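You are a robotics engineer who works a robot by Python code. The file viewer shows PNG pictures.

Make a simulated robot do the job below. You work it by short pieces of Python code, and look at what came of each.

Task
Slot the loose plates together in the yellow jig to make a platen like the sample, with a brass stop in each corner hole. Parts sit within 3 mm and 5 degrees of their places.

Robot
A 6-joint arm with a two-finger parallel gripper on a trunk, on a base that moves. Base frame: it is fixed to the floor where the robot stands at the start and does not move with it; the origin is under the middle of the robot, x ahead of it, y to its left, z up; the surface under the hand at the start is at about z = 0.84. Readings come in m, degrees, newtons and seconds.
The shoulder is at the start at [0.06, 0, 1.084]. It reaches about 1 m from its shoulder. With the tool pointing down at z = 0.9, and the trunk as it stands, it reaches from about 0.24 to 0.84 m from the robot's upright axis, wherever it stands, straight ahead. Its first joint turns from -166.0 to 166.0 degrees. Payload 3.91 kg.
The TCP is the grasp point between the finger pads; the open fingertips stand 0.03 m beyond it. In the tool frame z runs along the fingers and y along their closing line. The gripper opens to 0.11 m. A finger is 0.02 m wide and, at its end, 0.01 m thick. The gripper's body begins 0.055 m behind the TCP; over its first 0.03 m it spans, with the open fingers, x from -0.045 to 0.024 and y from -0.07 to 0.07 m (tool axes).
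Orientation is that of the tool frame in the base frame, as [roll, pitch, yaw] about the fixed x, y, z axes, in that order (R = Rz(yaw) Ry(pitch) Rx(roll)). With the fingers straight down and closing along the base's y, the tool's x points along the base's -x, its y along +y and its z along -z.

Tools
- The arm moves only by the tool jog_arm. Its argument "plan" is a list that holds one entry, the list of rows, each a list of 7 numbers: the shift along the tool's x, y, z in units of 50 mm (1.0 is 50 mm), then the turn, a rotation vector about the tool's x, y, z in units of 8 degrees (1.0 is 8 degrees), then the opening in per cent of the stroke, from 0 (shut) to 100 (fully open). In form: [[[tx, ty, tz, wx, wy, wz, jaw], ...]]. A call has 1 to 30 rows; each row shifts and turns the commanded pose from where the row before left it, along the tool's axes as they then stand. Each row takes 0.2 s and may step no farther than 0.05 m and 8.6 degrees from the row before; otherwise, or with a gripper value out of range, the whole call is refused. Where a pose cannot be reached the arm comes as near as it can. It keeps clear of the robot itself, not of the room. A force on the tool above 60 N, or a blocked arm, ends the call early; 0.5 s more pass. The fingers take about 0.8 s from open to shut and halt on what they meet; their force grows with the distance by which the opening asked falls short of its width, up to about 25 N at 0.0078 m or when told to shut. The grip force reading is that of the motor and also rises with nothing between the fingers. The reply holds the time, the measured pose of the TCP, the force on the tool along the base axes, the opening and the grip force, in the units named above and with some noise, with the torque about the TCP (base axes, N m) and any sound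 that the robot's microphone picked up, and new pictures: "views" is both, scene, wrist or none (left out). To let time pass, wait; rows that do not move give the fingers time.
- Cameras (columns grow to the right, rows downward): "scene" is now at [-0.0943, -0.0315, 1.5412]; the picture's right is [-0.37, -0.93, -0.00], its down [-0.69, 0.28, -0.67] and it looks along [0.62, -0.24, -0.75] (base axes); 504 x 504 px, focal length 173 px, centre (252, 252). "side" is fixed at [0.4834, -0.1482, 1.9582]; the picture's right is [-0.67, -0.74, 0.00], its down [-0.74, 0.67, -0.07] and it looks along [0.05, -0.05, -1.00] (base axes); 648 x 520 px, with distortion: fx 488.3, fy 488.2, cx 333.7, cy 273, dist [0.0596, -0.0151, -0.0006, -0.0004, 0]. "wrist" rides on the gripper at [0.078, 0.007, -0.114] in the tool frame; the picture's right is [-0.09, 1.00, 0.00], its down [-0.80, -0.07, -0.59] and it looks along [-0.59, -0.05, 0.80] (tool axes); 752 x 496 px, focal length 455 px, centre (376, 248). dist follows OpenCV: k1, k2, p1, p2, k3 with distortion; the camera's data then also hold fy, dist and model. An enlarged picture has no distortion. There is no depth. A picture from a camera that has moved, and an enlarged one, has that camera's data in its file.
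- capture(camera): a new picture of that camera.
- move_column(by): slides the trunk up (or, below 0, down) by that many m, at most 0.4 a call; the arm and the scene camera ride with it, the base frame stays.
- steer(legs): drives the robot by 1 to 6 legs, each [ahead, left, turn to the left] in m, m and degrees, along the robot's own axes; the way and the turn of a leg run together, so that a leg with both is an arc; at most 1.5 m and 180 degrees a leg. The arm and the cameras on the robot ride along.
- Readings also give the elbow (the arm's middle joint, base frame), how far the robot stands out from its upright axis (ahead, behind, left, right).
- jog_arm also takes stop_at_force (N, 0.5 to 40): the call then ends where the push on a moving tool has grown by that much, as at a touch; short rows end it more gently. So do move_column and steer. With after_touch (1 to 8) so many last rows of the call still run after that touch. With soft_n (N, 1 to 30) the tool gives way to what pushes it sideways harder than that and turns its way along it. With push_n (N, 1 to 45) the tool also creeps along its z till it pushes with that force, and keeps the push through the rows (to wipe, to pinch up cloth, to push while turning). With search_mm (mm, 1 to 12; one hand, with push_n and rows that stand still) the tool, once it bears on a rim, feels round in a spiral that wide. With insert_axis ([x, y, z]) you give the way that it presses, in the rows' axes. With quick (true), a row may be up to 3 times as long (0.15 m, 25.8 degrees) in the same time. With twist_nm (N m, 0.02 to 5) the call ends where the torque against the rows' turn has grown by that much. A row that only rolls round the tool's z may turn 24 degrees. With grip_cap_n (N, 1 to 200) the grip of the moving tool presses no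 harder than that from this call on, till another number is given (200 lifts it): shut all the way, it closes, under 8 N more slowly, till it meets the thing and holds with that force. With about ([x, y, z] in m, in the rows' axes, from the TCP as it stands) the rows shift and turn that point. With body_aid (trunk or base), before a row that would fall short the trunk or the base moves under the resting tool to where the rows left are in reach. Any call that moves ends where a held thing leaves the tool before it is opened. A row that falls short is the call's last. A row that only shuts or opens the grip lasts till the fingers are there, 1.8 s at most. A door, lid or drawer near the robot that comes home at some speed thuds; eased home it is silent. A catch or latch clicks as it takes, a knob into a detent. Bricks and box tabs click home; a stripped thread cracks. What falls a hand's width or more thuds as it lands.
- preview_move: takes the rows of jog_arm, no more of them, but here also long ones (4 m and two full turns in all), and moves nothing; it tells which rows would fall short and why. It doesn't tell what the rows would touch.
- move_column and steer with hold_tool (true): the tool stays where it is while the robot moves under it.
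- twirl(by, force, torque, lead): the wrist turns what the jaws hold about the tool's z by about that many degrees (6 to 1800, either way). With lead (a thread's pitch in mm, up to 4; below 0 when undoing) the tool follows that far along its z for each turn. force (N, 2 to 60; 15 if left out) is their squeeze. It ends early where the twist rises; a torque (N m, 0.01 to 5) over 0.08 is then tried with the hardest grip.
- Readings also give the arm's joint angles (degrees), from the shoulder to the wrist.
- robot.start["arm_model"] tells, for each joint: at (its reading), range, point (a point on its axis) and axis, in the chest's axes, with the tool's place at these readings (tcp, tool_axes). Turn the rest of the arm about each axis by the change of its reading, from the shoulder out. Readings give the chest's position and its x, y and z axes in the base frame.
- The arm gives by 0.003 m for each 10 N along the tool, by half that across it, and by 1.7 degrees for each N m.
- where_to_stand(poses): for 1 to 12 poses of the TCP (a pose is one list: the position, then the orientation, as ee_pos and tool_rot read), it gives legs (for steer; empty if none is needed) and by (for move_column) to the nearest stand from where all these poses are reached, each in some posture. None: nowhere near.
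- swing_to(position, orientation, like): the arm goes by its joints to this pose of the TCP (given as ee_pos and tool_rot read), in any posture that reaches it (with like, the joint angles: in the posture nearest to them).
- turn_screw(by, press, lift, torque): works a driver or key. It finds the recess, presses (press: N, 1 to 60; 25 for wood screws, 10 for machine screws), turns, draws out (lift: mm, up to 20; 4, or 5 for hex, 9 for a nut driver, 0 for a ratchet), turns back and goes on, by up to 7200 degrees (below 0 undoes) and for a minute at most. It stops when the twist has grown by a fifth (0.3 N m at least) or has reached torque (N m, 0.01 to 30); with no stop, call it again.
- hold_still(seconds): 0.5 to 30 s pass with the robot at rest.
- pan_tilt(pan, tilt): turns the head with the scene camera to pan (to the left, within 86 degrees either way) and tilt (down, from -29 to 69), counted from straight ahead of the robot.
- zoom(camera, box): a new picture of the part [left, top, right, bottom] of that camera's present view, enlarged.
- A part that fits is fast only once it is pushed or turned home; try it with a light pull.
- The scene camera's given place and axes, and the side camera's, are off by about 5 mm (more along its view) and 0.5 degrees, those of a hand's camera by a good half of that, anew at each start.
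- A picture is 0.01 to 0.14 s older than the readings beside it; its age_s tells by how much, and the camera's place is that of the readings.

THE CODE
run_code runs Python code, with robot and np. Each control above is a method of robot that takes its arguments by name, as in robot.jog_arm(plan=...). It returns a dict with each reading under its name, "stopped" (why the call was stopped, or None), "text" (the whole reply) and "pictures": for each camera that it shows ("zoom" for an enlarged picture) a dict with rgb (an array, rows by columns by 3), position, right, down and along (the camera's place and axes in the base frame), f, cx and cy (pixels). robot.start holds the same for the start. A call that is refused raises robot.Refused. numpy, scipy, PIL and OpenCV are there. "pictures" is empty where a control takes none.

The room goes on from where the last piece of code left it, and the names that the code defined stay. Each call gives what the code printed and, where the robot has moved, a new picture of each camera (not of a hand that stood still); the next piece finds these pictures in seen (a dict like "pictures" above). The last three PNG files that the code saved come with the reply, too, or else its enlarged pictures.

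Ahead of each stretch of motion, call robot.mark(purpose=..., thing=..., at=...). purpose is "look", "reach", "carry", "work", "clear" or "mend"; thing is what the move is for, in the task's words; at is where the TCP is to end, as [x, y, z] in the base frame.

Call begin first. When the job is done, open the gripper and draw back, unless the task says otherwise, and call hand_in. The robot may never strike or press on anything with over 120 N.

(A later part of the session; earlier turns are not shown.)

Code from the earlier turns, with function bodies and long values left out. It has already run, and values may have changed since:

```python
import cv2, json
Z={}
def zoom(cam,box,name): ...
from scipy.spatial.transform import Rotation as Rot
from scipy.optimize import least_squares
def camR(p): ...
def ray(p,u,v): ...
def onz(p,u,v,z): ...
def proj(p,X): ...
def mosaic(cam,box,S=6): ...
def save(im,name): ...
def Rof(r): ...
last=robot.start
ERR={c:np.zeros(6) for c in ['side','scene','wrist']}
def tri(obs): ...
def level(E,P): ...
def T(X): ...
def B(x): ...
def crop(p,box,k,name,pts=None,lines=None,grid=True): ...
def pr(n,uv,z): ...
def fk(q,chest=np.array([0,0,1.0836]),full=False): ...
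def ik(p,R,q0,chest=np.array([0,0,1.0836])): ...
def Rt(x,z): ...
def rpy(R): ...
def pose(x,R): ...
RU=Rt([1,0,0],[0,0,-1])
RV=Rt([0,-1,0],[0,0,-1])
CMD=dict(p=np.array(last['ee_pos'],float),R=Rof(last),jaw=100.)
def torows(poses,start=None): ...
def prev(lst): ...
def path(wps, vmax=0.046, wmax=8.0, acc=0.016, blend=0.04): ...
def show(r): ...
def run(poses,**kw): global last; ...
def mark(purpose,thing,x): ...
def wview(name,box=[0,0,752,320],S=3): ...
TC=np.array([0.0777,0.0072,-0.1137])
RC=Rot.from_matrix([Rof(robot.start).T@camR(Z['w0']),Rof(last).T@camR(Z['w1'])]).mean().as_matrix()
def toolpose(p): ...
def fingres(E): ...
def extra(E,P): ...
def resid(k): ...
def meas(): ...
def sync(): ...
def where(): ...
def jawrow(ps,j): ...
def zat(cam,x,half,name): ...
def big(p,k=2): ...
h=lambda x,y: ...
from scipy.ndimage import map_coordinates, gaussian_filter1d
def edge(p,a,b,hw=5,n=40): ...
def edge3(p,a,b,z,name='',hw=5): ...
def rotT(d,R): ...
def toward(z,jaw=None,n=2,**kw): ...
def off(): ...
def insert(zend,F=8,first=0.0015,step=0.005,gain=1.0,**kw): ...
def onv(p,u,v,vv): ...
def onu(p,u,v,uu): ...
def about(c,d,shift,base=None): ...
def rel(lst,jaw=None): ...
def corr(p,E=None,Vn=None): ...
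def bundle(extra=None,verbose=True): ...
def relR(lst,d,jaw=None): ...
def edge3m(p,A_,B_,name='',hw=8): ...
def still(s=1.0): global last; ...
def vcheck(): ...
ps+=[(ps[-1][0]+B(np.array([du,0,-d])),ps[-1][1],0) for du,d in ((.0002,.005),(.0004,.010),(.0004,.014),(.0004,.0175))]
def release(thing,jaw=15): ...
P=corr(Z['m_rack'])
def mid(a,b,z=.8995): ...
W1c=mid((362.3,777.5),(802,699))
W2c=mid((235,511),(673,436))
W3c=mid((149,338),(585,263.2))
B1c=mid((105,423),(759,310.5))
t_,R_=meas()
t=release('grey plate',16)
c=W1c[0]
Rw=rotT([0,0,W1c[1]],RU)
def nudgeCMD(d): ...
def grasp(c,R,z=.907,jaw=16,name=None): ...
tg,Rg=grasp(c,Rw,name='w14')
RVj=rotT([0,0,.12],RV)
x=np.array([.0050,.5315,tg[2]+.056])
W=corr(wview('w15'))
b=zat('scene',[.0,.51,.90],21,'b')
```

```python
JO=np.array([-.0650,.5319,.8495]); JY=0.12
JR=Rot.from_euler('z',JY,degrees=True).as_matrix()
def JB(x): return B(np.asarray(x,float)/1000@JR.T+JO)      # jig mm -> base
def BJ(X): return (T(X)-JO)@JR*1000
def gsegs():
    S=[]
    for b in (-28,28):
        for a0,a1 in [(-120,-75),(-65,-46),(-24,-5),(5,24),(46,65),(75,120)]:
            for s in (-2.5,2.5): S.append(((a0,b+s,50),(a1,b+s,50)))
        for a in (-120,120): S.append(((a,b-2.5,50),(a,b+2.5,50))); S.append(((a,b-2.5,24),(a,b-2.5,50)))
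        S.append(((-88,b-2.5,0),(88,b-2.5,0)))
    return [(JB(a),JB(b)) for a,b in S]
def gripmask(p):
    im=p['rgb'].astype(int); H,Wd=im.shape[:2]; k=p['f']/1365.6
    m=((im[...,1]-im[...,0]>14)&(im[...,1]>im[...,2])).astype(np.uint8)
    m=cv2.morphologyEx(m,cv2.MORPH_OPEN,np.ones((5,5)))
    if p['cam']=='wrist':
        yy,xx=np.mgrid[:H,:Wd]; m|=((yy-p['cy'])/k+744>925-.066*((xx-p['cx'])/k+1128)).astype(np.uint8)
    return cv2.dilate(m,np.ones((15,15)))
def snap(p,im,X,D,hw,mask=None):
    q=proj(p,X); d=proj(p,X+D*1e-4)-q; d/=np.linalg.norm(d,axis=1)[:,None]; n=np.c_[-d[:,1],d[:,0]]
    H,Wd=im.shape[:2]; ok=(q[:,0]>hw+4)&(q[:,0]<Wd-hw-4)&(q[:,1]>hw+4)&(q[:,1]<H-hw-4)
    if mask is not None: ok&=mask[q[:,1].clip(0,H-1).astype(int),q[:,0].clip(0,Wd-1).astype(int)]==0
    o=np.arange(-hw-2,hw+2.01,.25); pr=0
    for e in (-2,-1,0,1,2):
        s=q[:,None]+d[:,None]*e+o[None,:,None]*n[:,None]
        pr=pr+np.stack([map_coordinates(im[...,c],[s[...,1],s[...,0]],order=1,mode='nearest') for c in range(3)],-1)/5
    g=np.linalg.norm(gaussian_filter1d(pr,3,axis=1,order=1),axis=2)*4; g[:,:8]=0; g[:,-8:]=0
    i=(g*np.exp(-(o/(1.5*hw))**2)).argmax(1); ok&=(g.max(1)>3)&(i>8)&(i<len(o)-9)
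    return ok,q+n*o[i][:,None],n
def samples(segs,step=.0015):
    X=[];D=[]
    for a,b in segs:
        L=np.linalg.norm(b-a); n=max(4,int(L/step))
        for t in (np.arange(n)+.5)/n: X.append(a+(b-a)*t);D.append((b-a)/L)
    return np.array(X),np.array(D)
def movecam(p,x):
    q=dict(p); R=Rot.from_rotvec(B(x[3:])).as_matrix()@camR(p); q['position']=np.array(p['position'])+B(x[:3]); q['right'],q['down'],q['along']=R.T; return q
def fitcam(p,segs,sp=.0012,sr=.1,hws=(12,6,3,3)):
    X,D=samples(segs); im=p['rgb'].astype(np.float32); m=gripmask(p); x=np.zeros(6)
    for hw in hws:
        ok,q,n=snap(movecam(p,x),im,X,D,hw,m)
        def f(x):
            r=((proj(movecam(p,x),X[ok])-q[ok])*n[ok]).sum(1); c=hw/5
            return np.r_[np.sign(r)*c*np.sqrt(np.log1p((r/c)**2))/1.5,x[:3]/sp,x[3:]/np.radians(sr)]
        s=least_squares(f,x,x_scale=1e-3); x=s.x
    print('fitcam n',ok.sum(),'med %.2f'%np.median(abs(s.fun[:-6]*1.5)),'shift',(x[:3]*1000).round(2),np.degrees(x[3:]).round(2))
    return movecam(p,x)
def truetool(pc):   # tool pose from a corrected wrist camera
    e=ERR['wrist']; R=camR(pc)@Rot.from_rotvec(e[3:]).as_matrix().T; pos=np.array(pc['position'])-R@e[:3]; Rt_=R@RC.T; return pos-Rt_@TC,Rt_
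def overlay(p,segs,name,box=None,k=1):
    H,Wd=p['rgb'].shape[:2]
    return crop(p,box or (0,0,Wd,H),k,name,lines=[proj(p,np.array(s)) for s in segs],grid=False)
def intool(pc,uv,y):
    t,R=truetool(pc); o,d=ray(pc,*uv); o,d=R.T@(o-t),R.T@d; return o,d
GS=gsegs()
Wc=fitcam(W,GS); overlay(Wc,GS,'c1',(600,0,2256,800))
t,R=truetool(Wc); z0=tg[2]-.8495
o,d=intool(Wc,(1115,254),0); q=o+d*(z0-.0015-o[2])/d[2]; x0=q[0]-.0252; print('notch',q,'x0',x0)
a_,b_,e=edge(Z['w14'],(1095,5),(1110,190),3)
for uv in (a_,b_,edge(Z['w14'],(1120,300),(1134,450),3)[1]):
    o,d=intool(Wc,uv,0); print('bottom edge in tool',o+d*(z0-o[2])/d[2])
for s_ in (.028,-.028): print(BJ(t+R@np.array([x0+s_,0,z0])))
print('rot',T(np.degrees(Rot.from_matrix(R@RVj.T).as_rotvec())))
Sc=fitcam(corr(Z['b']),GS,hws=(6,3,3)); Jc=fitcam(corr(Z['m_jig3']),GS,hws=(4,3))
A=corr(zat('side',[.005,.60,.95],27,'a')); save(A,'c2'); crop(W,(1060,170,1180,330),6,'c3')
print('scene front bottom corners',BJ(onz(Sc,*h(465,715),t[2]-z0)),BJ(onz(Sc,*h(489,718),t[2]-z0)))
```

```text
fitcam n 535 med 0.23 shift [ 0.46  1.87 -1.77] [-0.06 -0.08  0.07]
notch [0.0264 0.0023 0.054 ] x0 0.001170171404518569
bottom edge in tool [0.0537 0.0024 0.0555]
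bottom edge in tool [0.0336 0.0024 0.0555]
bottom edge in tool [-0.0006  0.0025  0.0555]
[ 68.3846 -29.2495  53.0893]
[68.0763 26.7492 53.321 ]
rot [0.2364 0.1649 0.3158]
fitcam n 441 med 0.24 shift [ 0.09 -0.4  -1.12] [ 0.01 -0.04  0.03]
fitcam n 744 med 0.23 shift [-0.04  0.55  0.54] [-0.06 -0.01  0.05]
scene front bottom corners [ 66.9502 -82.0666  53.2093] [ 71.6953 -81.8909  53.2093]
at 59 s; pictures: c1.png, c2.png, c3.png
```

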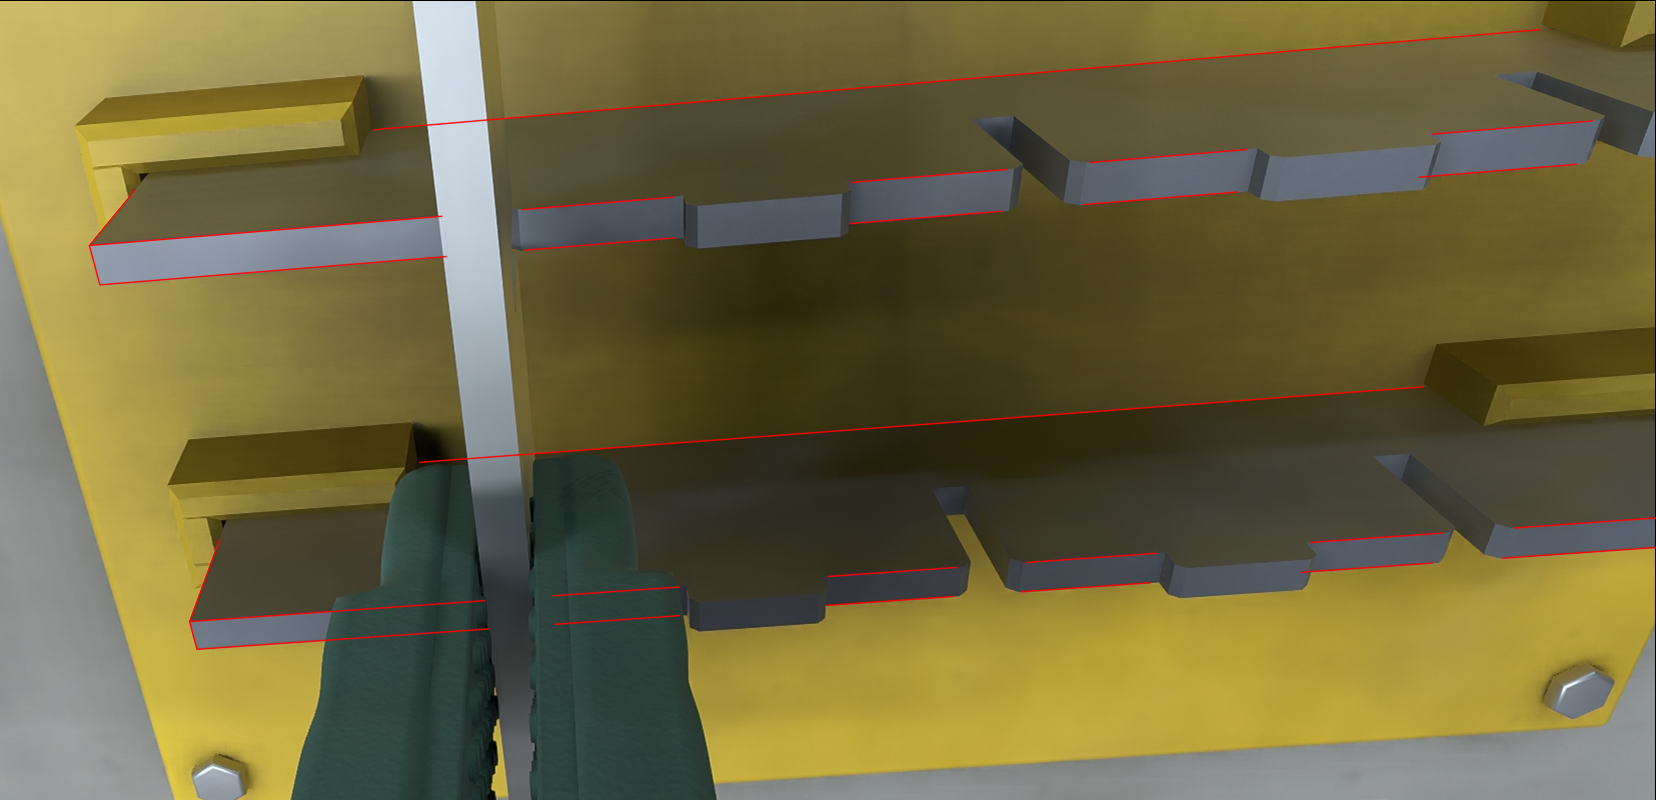

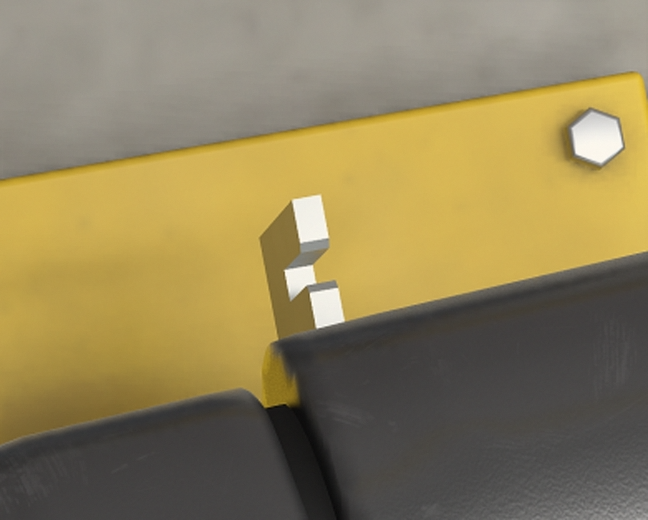

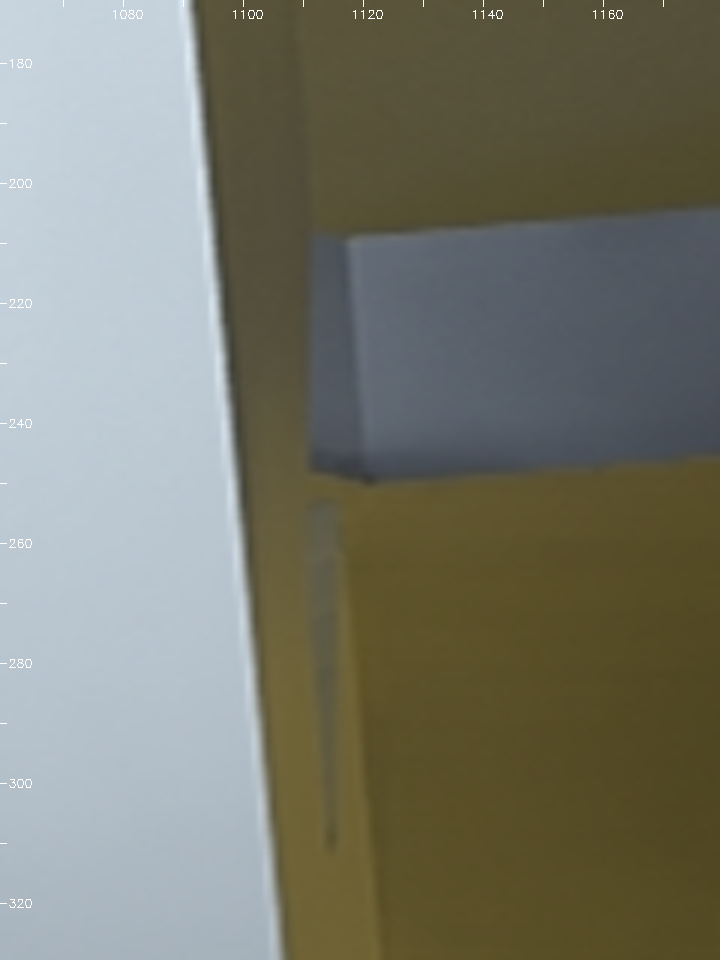

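```python
JO=np.array([-.0651,.5313,.8508]); GS=gsegs()
def slide(d,drot,depth,F=10,lead=(.5,2,4),step=5.):
    zs=list(lead)+list(np.linspace(lead[-1],depth,int(np.ceil((depth-lead[-1])/step))+1)[1:])
    r=run(relR([(d[0],d[1],-z) for z in zs],drot),stop_at_force=F)
    if r['stopped']:
        t_,R_=meas(); CMD.update(p=(t_+CMD['p'])/2,R=R_)
    where(); return r
mark('work','white plate',[.005,.5315,.9065])
r=slide((1.4,1.2),(-.2,-.15,-.28),56)
b=zat('scene',[.0,.51,.88],21,'b'); save(big(b),'c3')
```

```text
t 62.1 stop stopped in row 14: the force on the tool changed by as much as was asked; the commanded pose now lies on the row's line, as far along as the tool got | pos [0.0054 0.532  0.9085] cmd [0.0054 0.532  0.9085] rot err [0. 0. 0.] F [ 1.2  0.  -2.5] M [ 0.07 -0.04  0.06] gap 0.0047 grip 24.7
    {"joints allow a turn about the tool's z of": [170.0, -170.0], 'stopped in row 14': "the force on the tool changed by as much as was asked; the commanded pose now lies on the row's line, as far along as the tool got"}
time: 62.1
ee_pos: [0.4447, -0.2921, 0.9085]
tool_rot: [-180.0, -0.3, 147.2]
force: [-0.6, -1.0, -2.5]
ft_torque: [-0.07, -0.04, 0.06]
finger_gap: 0.0047
grip_force: 24.7
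joint angles: [29.4, 46.6, 0.0, 91.9, 0.0, 41.8, 3.3]
elbow: [0.3008, -0.1379, 1.413]
joints allow a turn about the tool's z of: 
at [0.0041 0.5334 0.9074] d [-0.65  0.7  -0.55] [0. 0. 0.]
at 62 s; pictures: scene, wrist, side, c3.png
```

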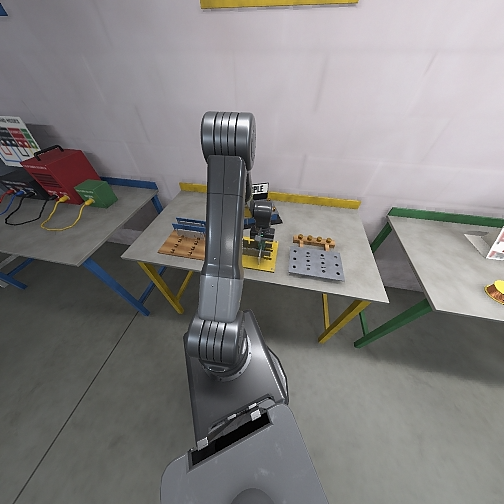

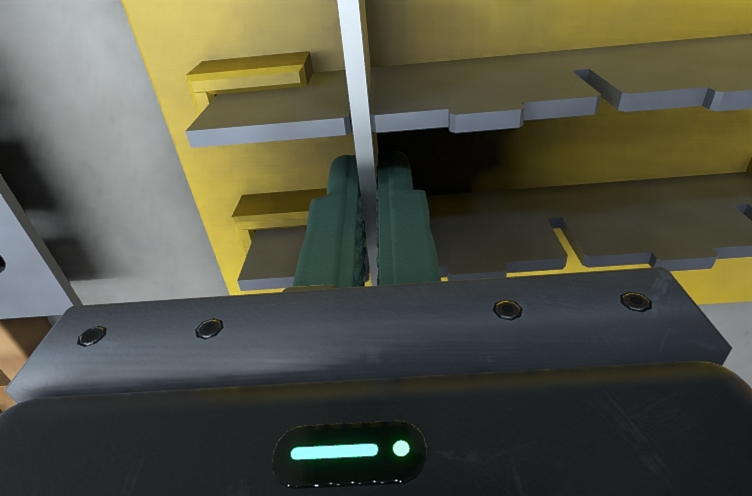

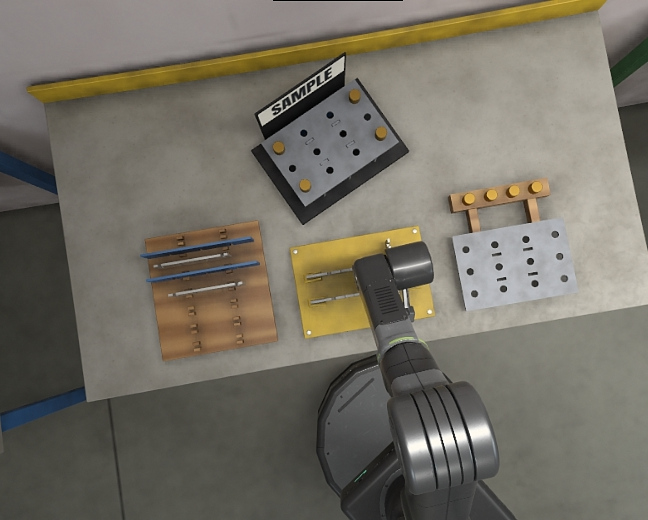

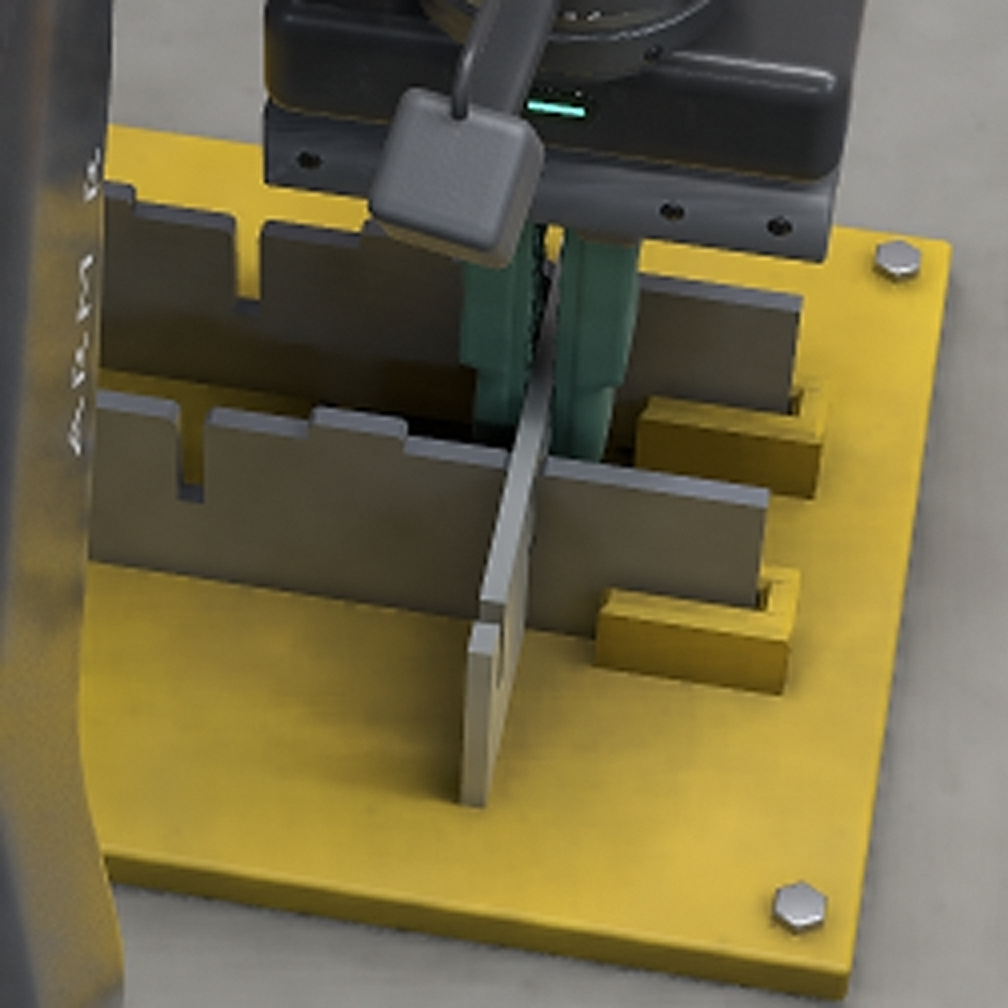

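```python
def softsync(k=.7):
    t_,R_=meas(); m=(t_*2+np.array(last['ee_pos']))/3; CMD['p']=CMD['p']+k*(m-CMD['p'])
    CMD['R']=Rot.from_rotvec(.5*Rot.from_matrix(R_@CMD['R'].T).as_rotvec()).as_matrix()@CMD['R']
t=release('white plate',16)
c=W2c[0]; Rw=rotT([0,0,W2c[1]],RU)
mark('reach','white plate',[c[0],c[1],.908])
run(path([(t+[0,0,.058],None,16),([c[0],c[1],.968],Rw,16),([c[0],c[1],.94],Rw,16)],blend=.022,acc=.012)); tt,_=where()
assert np.abs(tt[:2]-c[:2]).max()<.004
softsync()
tg,Rg=grasp(c,Rw,z=.908,name='w16')
x=np.array([-.0651,.5318,tg[2]+.058])
mark('carry','white plate',[x[0],x[1],tg[2]+.002])
run(path([([c[0],c[1],.985],Rw,0),([x[0],x[1],.987],RVj,0),(x,RVj,0)],blend=.015,acc=.012)); where()
W=corr(wview('w17')); Wc=fitcam(W,GS); overlay(Wc,GS,'c1',(200,0,2056,800))
crop(Z['w16'],(1060,170,1180,330),6,'c2');
```

```text
t 62.9 stop None | pos [0.0046 0.5326 0.9076] cmd [0.0047 0.5327 0.908 ] rot err [-0.11 -0.06  0.12] F [-0.3 -0.1  0.1] M [ 0.    0.01 -0.02] gap 0.0178 grip 0.1
    {'mean force': [-0.58, -1.17, -0.88], "joints allow a turn about the tool's z of": [170.0, -170.0]}
t 67.4 stop None | pos [-0.4052  0.5703  0.9393] cmd [-0.4048  0.5715  0.94  ] rot err [ 0.3 -0.2 -0.3] F [-0.3  0.1  0. ] M [-0.01 -0.01 -0.01] gap 0.0178 grip 0.1
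    {"joints allow a turn about the tool's z of": [220.0, -120.0]}
at [-0.4055  0.5716  0.9382] d [-0.76  0.11 -1.77] [ 0.29 -0.3  -0.29]
t 69.4 stop None | pos [-0.4038  0.5713  0.9077] cmd [-0.4048  0.5715  0.908 ] rot err [0.3 0.  0.3] F [-0.9 -0.4 -0.6] M [-0.02 -0.02 -0.04] gap 0.0049 grip 24.9
    {"joints allow a turn about the tool's z of": [220.0, -120.0]}
at [-0.4051  0.5701  0.9087] d [-0.29 -1.39  0.71] [0.13 0.07 0.23]
cam in tool [ 0.0765  0.0082 -0.1146]
t 73.7 stop None | pos [-0.0632  0.5323  0.965 ] cmd [-0.0651  0.5318  0.9667] rot err [ 0.1 -0.1  0.2] F [-0.1 -0.8 -2.6] M [-0.03  0.01  0.  ] gap 0.0049 grip 25.3
    {"joints allow a turn about the tool's z of": [160.0, -180.0]}
at [-0.0645  0.5319  0.9646] d [ 0.56  0.08 -2.06] [ 0.11 -0.    0.13]
cam in tool [ 0.0781  0.0084 -0.1134]
fitcam n 650 med 0.23 shift [ 0.38  0.8  -0.21] [-0.1   0.05  0.17]
at 74 s; pictures: scene, wrist, side, c1.png, c2.png
```

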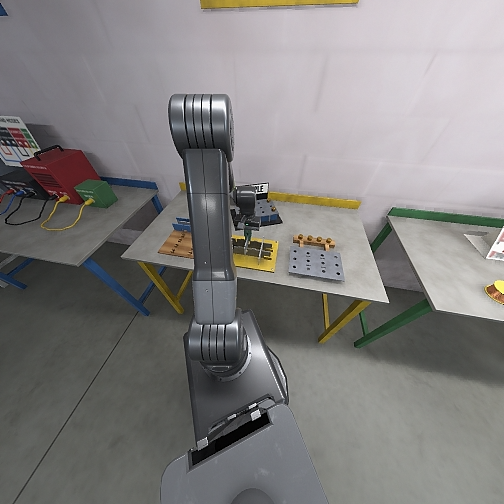

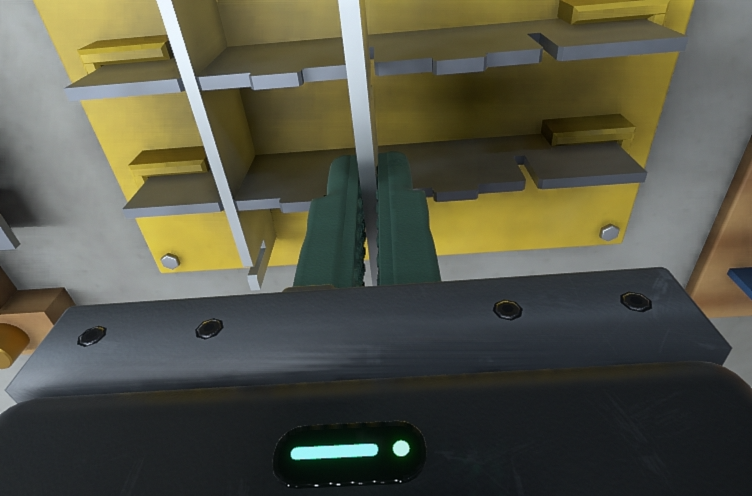

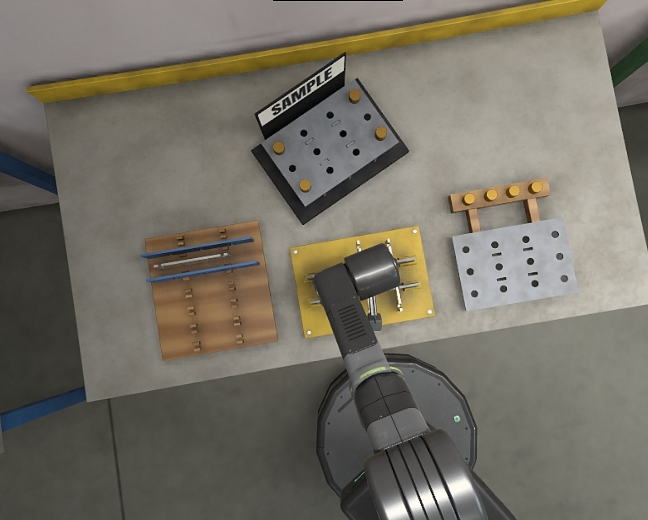

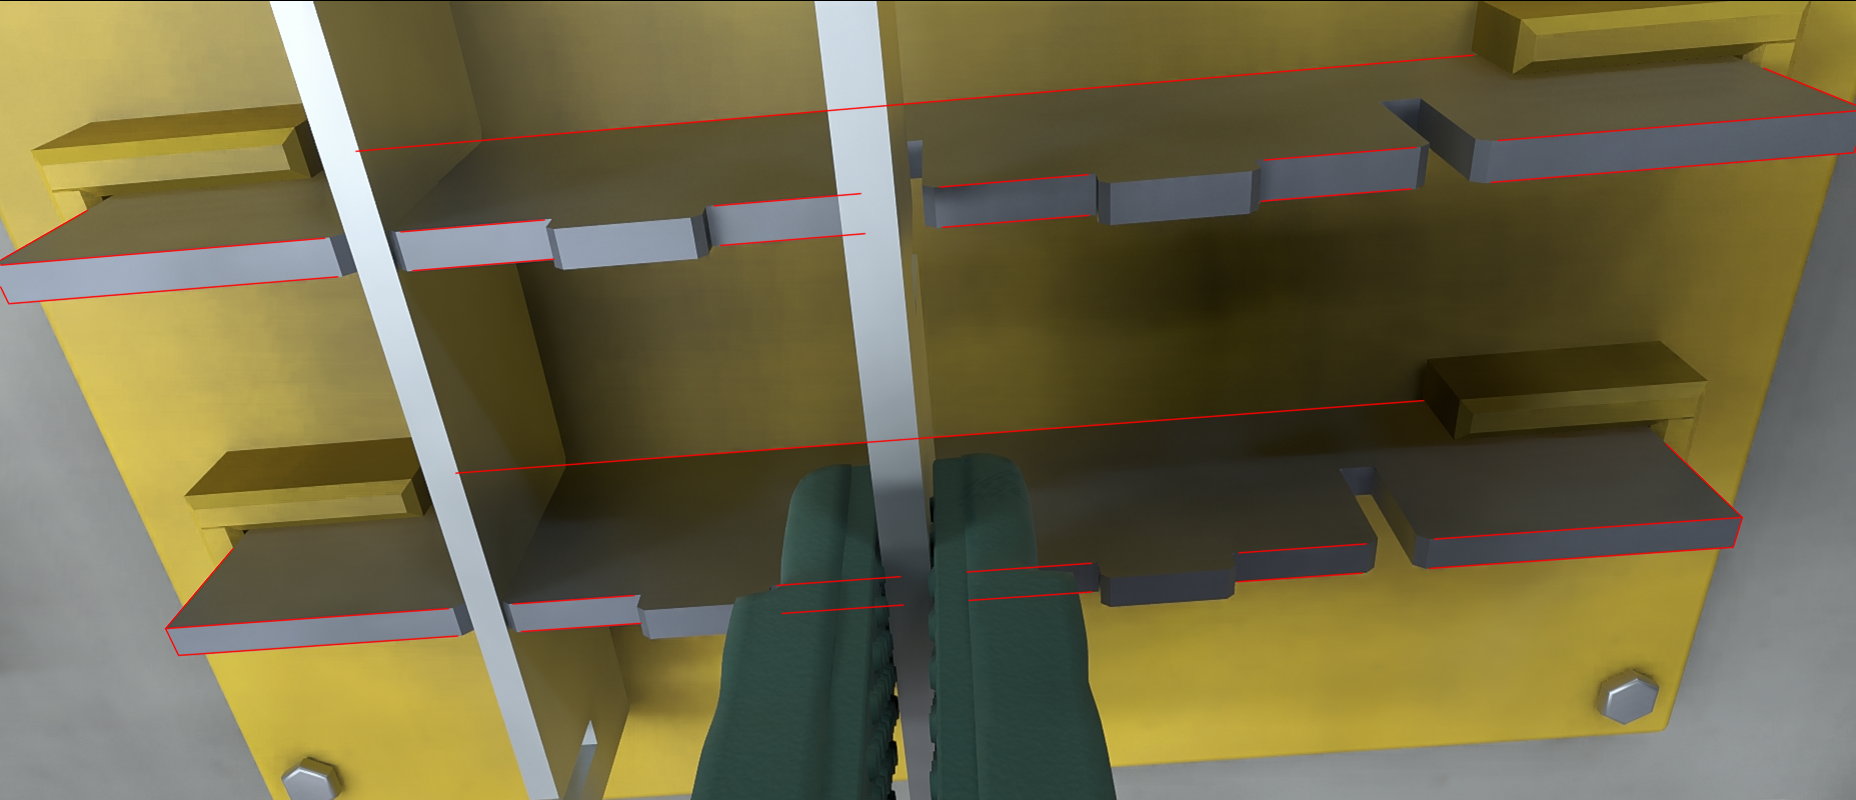

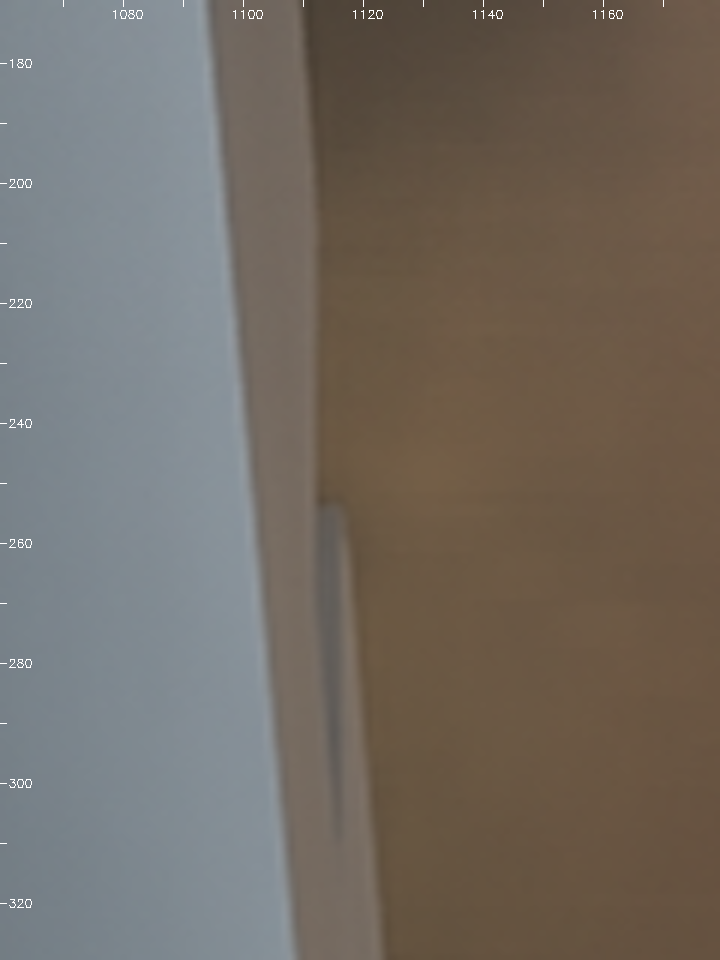

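```python
def whiteoff(Wc,notch,a0):
    t,R=truetool(Wc); z0=tg[2]-.8493
    o,d=intool(Wc,notch,0); q=o+d*(z0-.0015-o[2])/d[2]; x0=q[0]-.0252
    c=BJ(t+R@np.array([x0,0,z0])); rot=T(np.degrees(Rot.from_matrix(R@RVj.T).as_rotvec()))
    print('x0',x0,'bottom centre',c,'rot',rot); return np.array([a0-c[0],-c[1]]),-rot,c[2]
d,dr,hgt=whiteoff(Wc,(1116,254),0)
assert np.abs(d).max()<3 and hgt>52
mark('work','white plate',[-.0651,.5315,.910])
r=slide(d*.85,dr*.8,hgt+2.5)
b=zat('scene',[-.03,.51,.88],21,'b'); save(big(b),'c3')
```

```text
x0 -9.93192398675291e-06 bottom centre [ 0.553   1.2065 54.0878] rot [0.0065 0.0483 0.3058]
t 76.9 stop None | pos [-0.065   0.5316  0.9109] cmd [-0.0656  0.5308  0.9101] rot err [0.31 0.04 0.24] F [ 1.3  3.2 -3.4] M [ 0.15 -0.03 -0.05] gap 0.0049 grip 25.0
    {"joints allow a turn about the tool's z of": [160.0, -180.0]}
at [-0.0656  0.5294  0.9101] d [-0.04 -1.35 -0.01] [ 0.3  -0.02  0.22]
at 77 s; pictures: scene, wrist, side, c3.png
```

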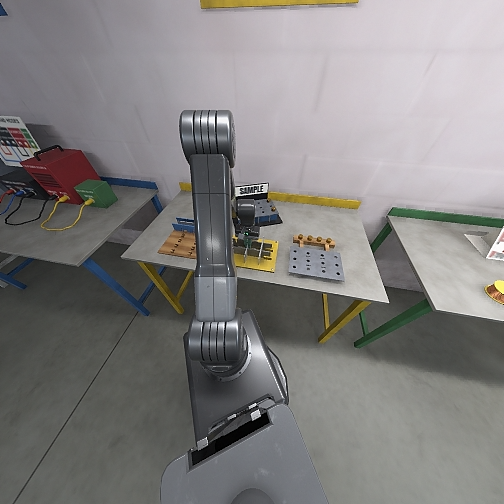

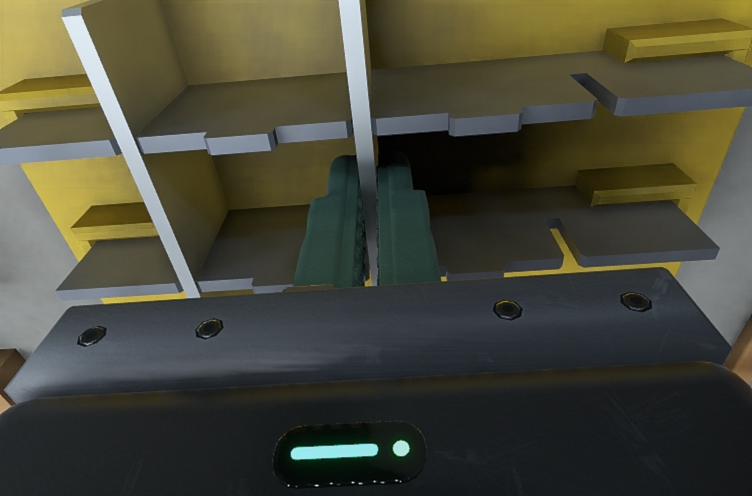

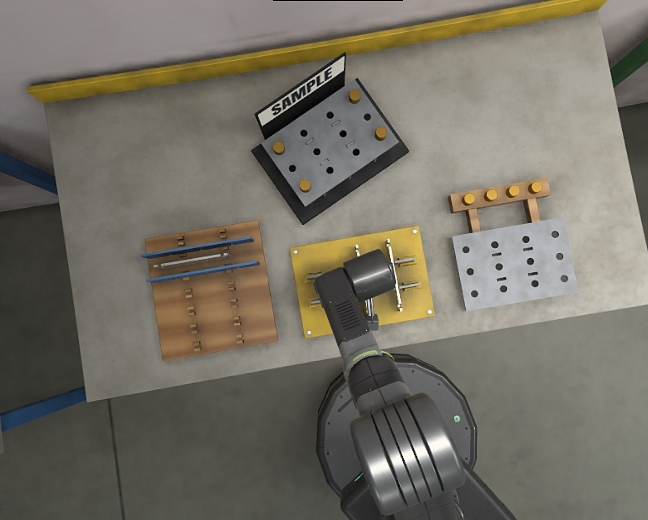

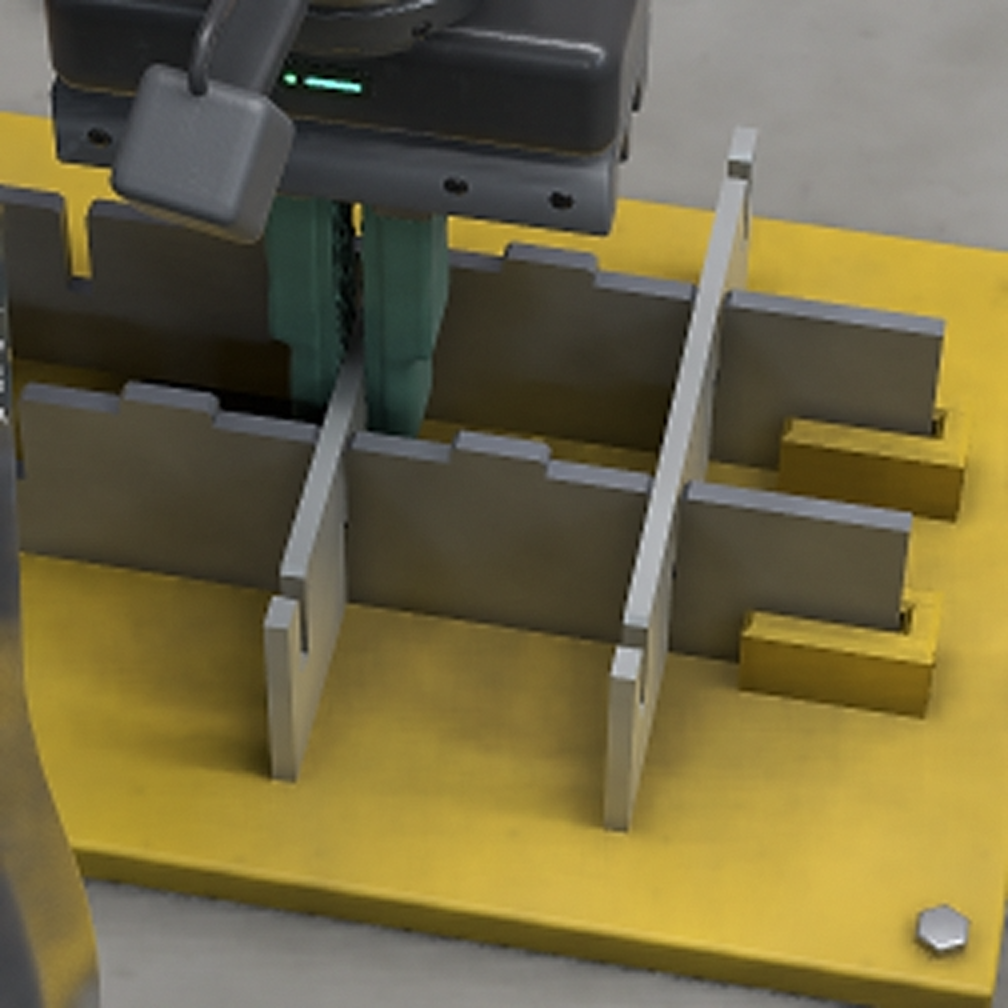

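```python
run(rel([(.2,.5,-2.2)]))
t=T(CMD['p'])+[0,0,.002]; mark('clear','white plate',t+[0,0,.04]); run(rel([(0,0,2)],14))
c=W3c[0]; Rw=rotT([0,0,W3c[1]],RU)
mark('reach','white plate',[c[0],c[1],.910])
run(path([(t+[0,0,.055],None,14),([c[0],c[1],.968],Rw,14),([c[0],c[1],.937],Rw,14)],blend=.022,acc=.012)); tt,_=where()
W=corr(wview('w18')); save(W['rgb'][:,500:1750],'c1')
for v_,n in [(.6414,'W3 back'),(.6364,'W3 front'),(.6136,'B1 back'),(.6640,'B2 front')]: edge3m(W,[-.375,v_,.8995],[-.415,v_,.8995],n,14)
```

```text
t 77.3 stop None | pos [-0.0649  0.5319  0.9106] cmd [-0.0654  0.5313  0.9079] rot err [0.11 0.04 0.24] F [-0.6  0.1  4.6] M [-0.23 -0.01 -0.05] gap 0.0049 grip 25.2
    {"joints allow a turn about the tool's z of": [160.0, -180.0]}
t 78.1 stop None | pos [-0.0641  0.5323  0.9087] cmd [-0.0654  0.5313  0.9099] rot err [0.01 0.04 0.24] F [-0.2 -0.   0.3] M [-0.03  0.01  0.01] gap 0.0154 grip 0.0
    {"joints allow a turn about the tool's z of": [160.0, -180.0]}
t 82.0 stop None | pos [-0.4274  0.6382  0.9382] cmd [-0.4264  0.6389  0.937 ] rot err [ 0.1  -0.2  -0.16] F [ 0.2 -0.3 -0.4] M [0.03 0.02 0.01] gap 0.0154 grip 0.0
    {"joints allow a turn about the tool's z of": [220.0, -120.0]}
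at [-0.4292  0.6369  0.9376] d [-2.74 -1.94  0.58] [ 0.08 -0.25 -0.21]
cam in tool [ 0.0758  0.0084 -0.1132]
W3 back [-0.375   0.6403] [-0.415   0.6404] yaw -0.10 fit 0.02
W3 front [-0.375   0.6352] [-0.415   0.6353] yaw -0.06 fit 0.04
B1 back [-0.3751  0.6126] [-0.4151  0.6127] yaw -0.07 fit 0.06
B2 front [-0.3749  0.6625] [-0.4148  0.6627] yaw -0.23 fit 0.03
at 82 s; pictures: scene, wrist, side, c1.png
```

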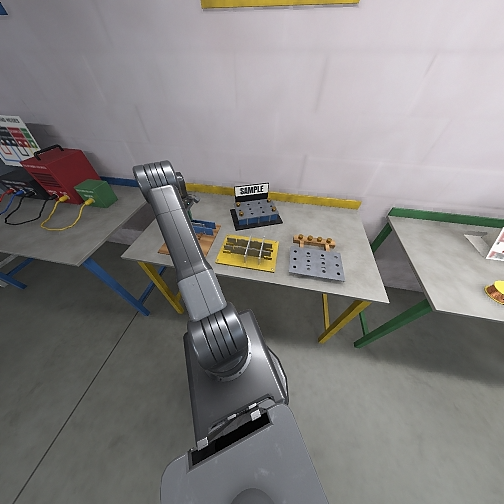

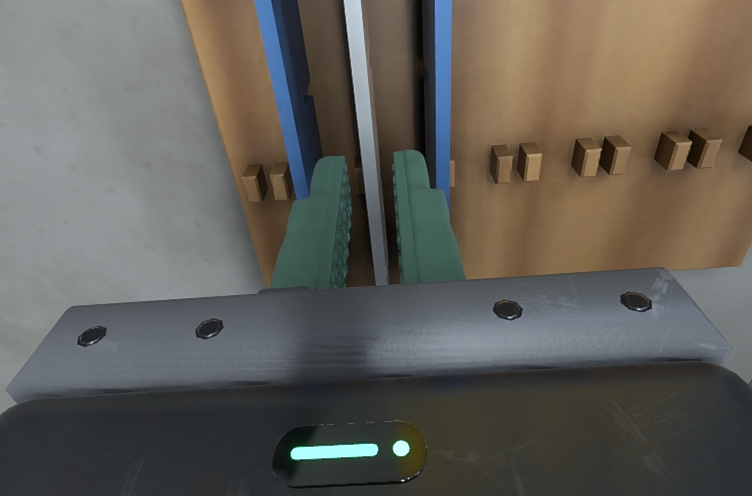

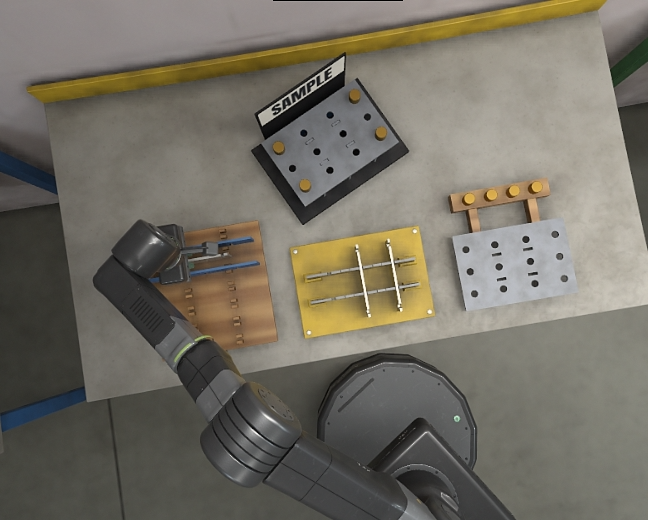

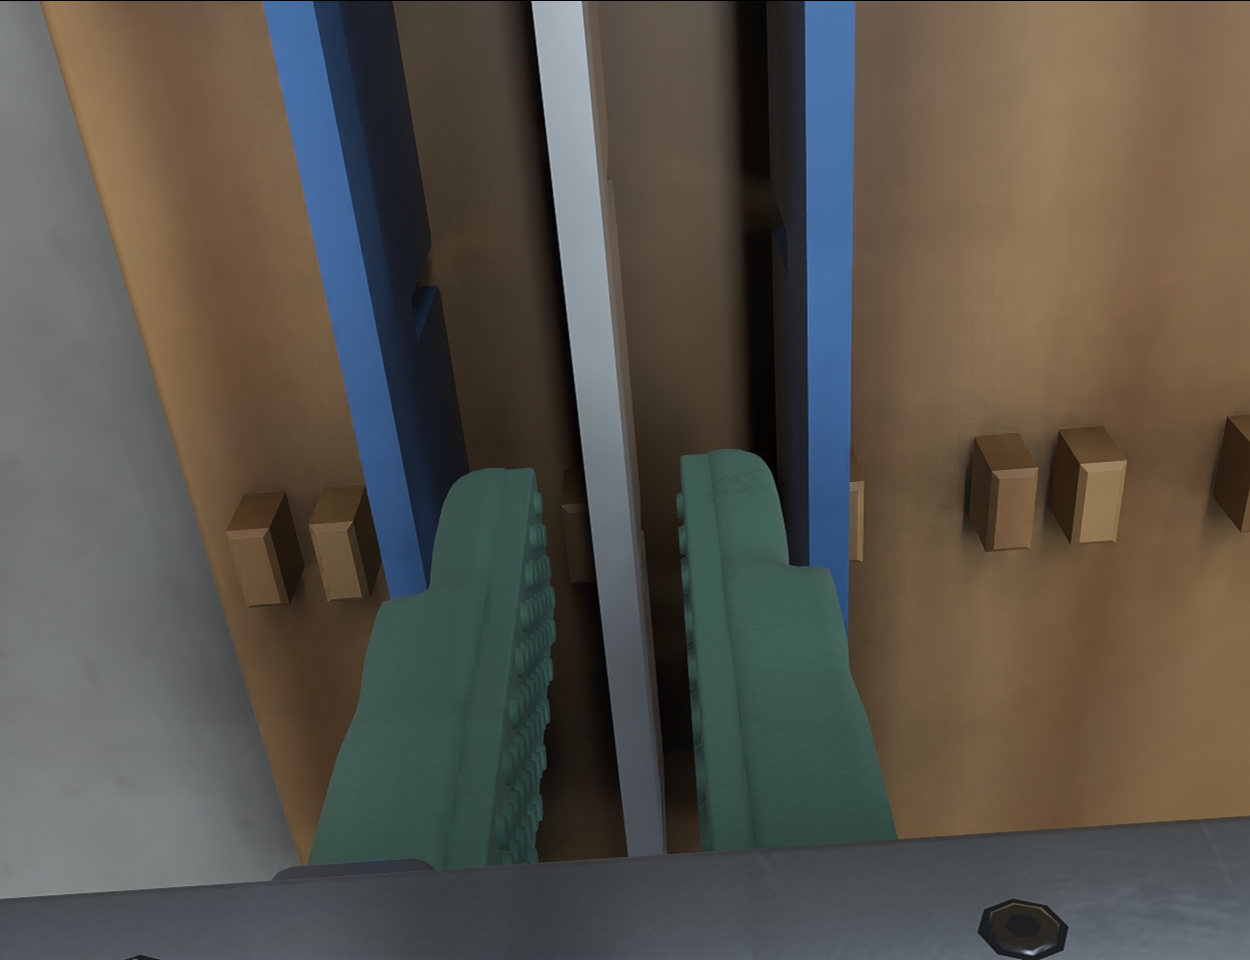

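```python
nudgeCMD([-1.6,-.7,.6])
tg,Rg=grasp(c,Rw,z=.910,jaw=14,name='w19')
x=np.array([-.1351,.5315,tg[2]+.0585])
mark('carry','white plate',[x[0],x[1],tg[2]+.002])
run(path([([c[0],c[1],.990],Rw,0),([x[0],x[1],.990],RVj,0),(x,RVj,0)],blend=.014,acc=.011)); where()
W=corr(wview('w20')); Wc=fitcam(W,GS); overlay(Wc,GS,'c1',(0,0,1856,800))
crop(Z['w19'],(1060,170,1180,330),6,'c2');
```

```text
t 83.7 stop None | pos [-0.4255  0.6386  0.9097] cmd [-0.4264  0.6389  0.91  ] rot err [ 0.1  -0.3   0.24] F [ 1.1 -1.5 -0.4] M [-0.04  0.02 -0.07] gap 0.0047 grip 24.9
    {"joints allow a turn about the tool's z of": [220.0, -120.0]}
at [-0.4256  0.6379  0.9094] d [ 0.86 -1.03 -0.65] [-0.12 -0.39  0.16]
cam in tool [ 0.0775  0.0076 -0.1135]
t 87.8 stop None | pos [-0.1346  0.5309  0.9663] cmd [-0.1351  0.5315  0.9679] rot err [ 0.  -0.3  0.3] F [ 0.   0.  -2.8] M [-0.02  0.03  0.01] gap 0.0047 grip 25.2
    {"joints allow a turn about the tool's z of": [150.0, -190.0]}
at [-0.136   0.5311  0.9662] d [-0.93 -0.44 -1.65] [-0.09 -0.21  0.27]
cam in tool [ 0.0773  0.0085 -0.1137]
fitcam n 519 med 0.24 shift [ 0.39  0.47 -0.86] [-0.02 -0.02  0.11]
at 88 s; pictures: scene, wrist, side, c1.png, c2.png
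```

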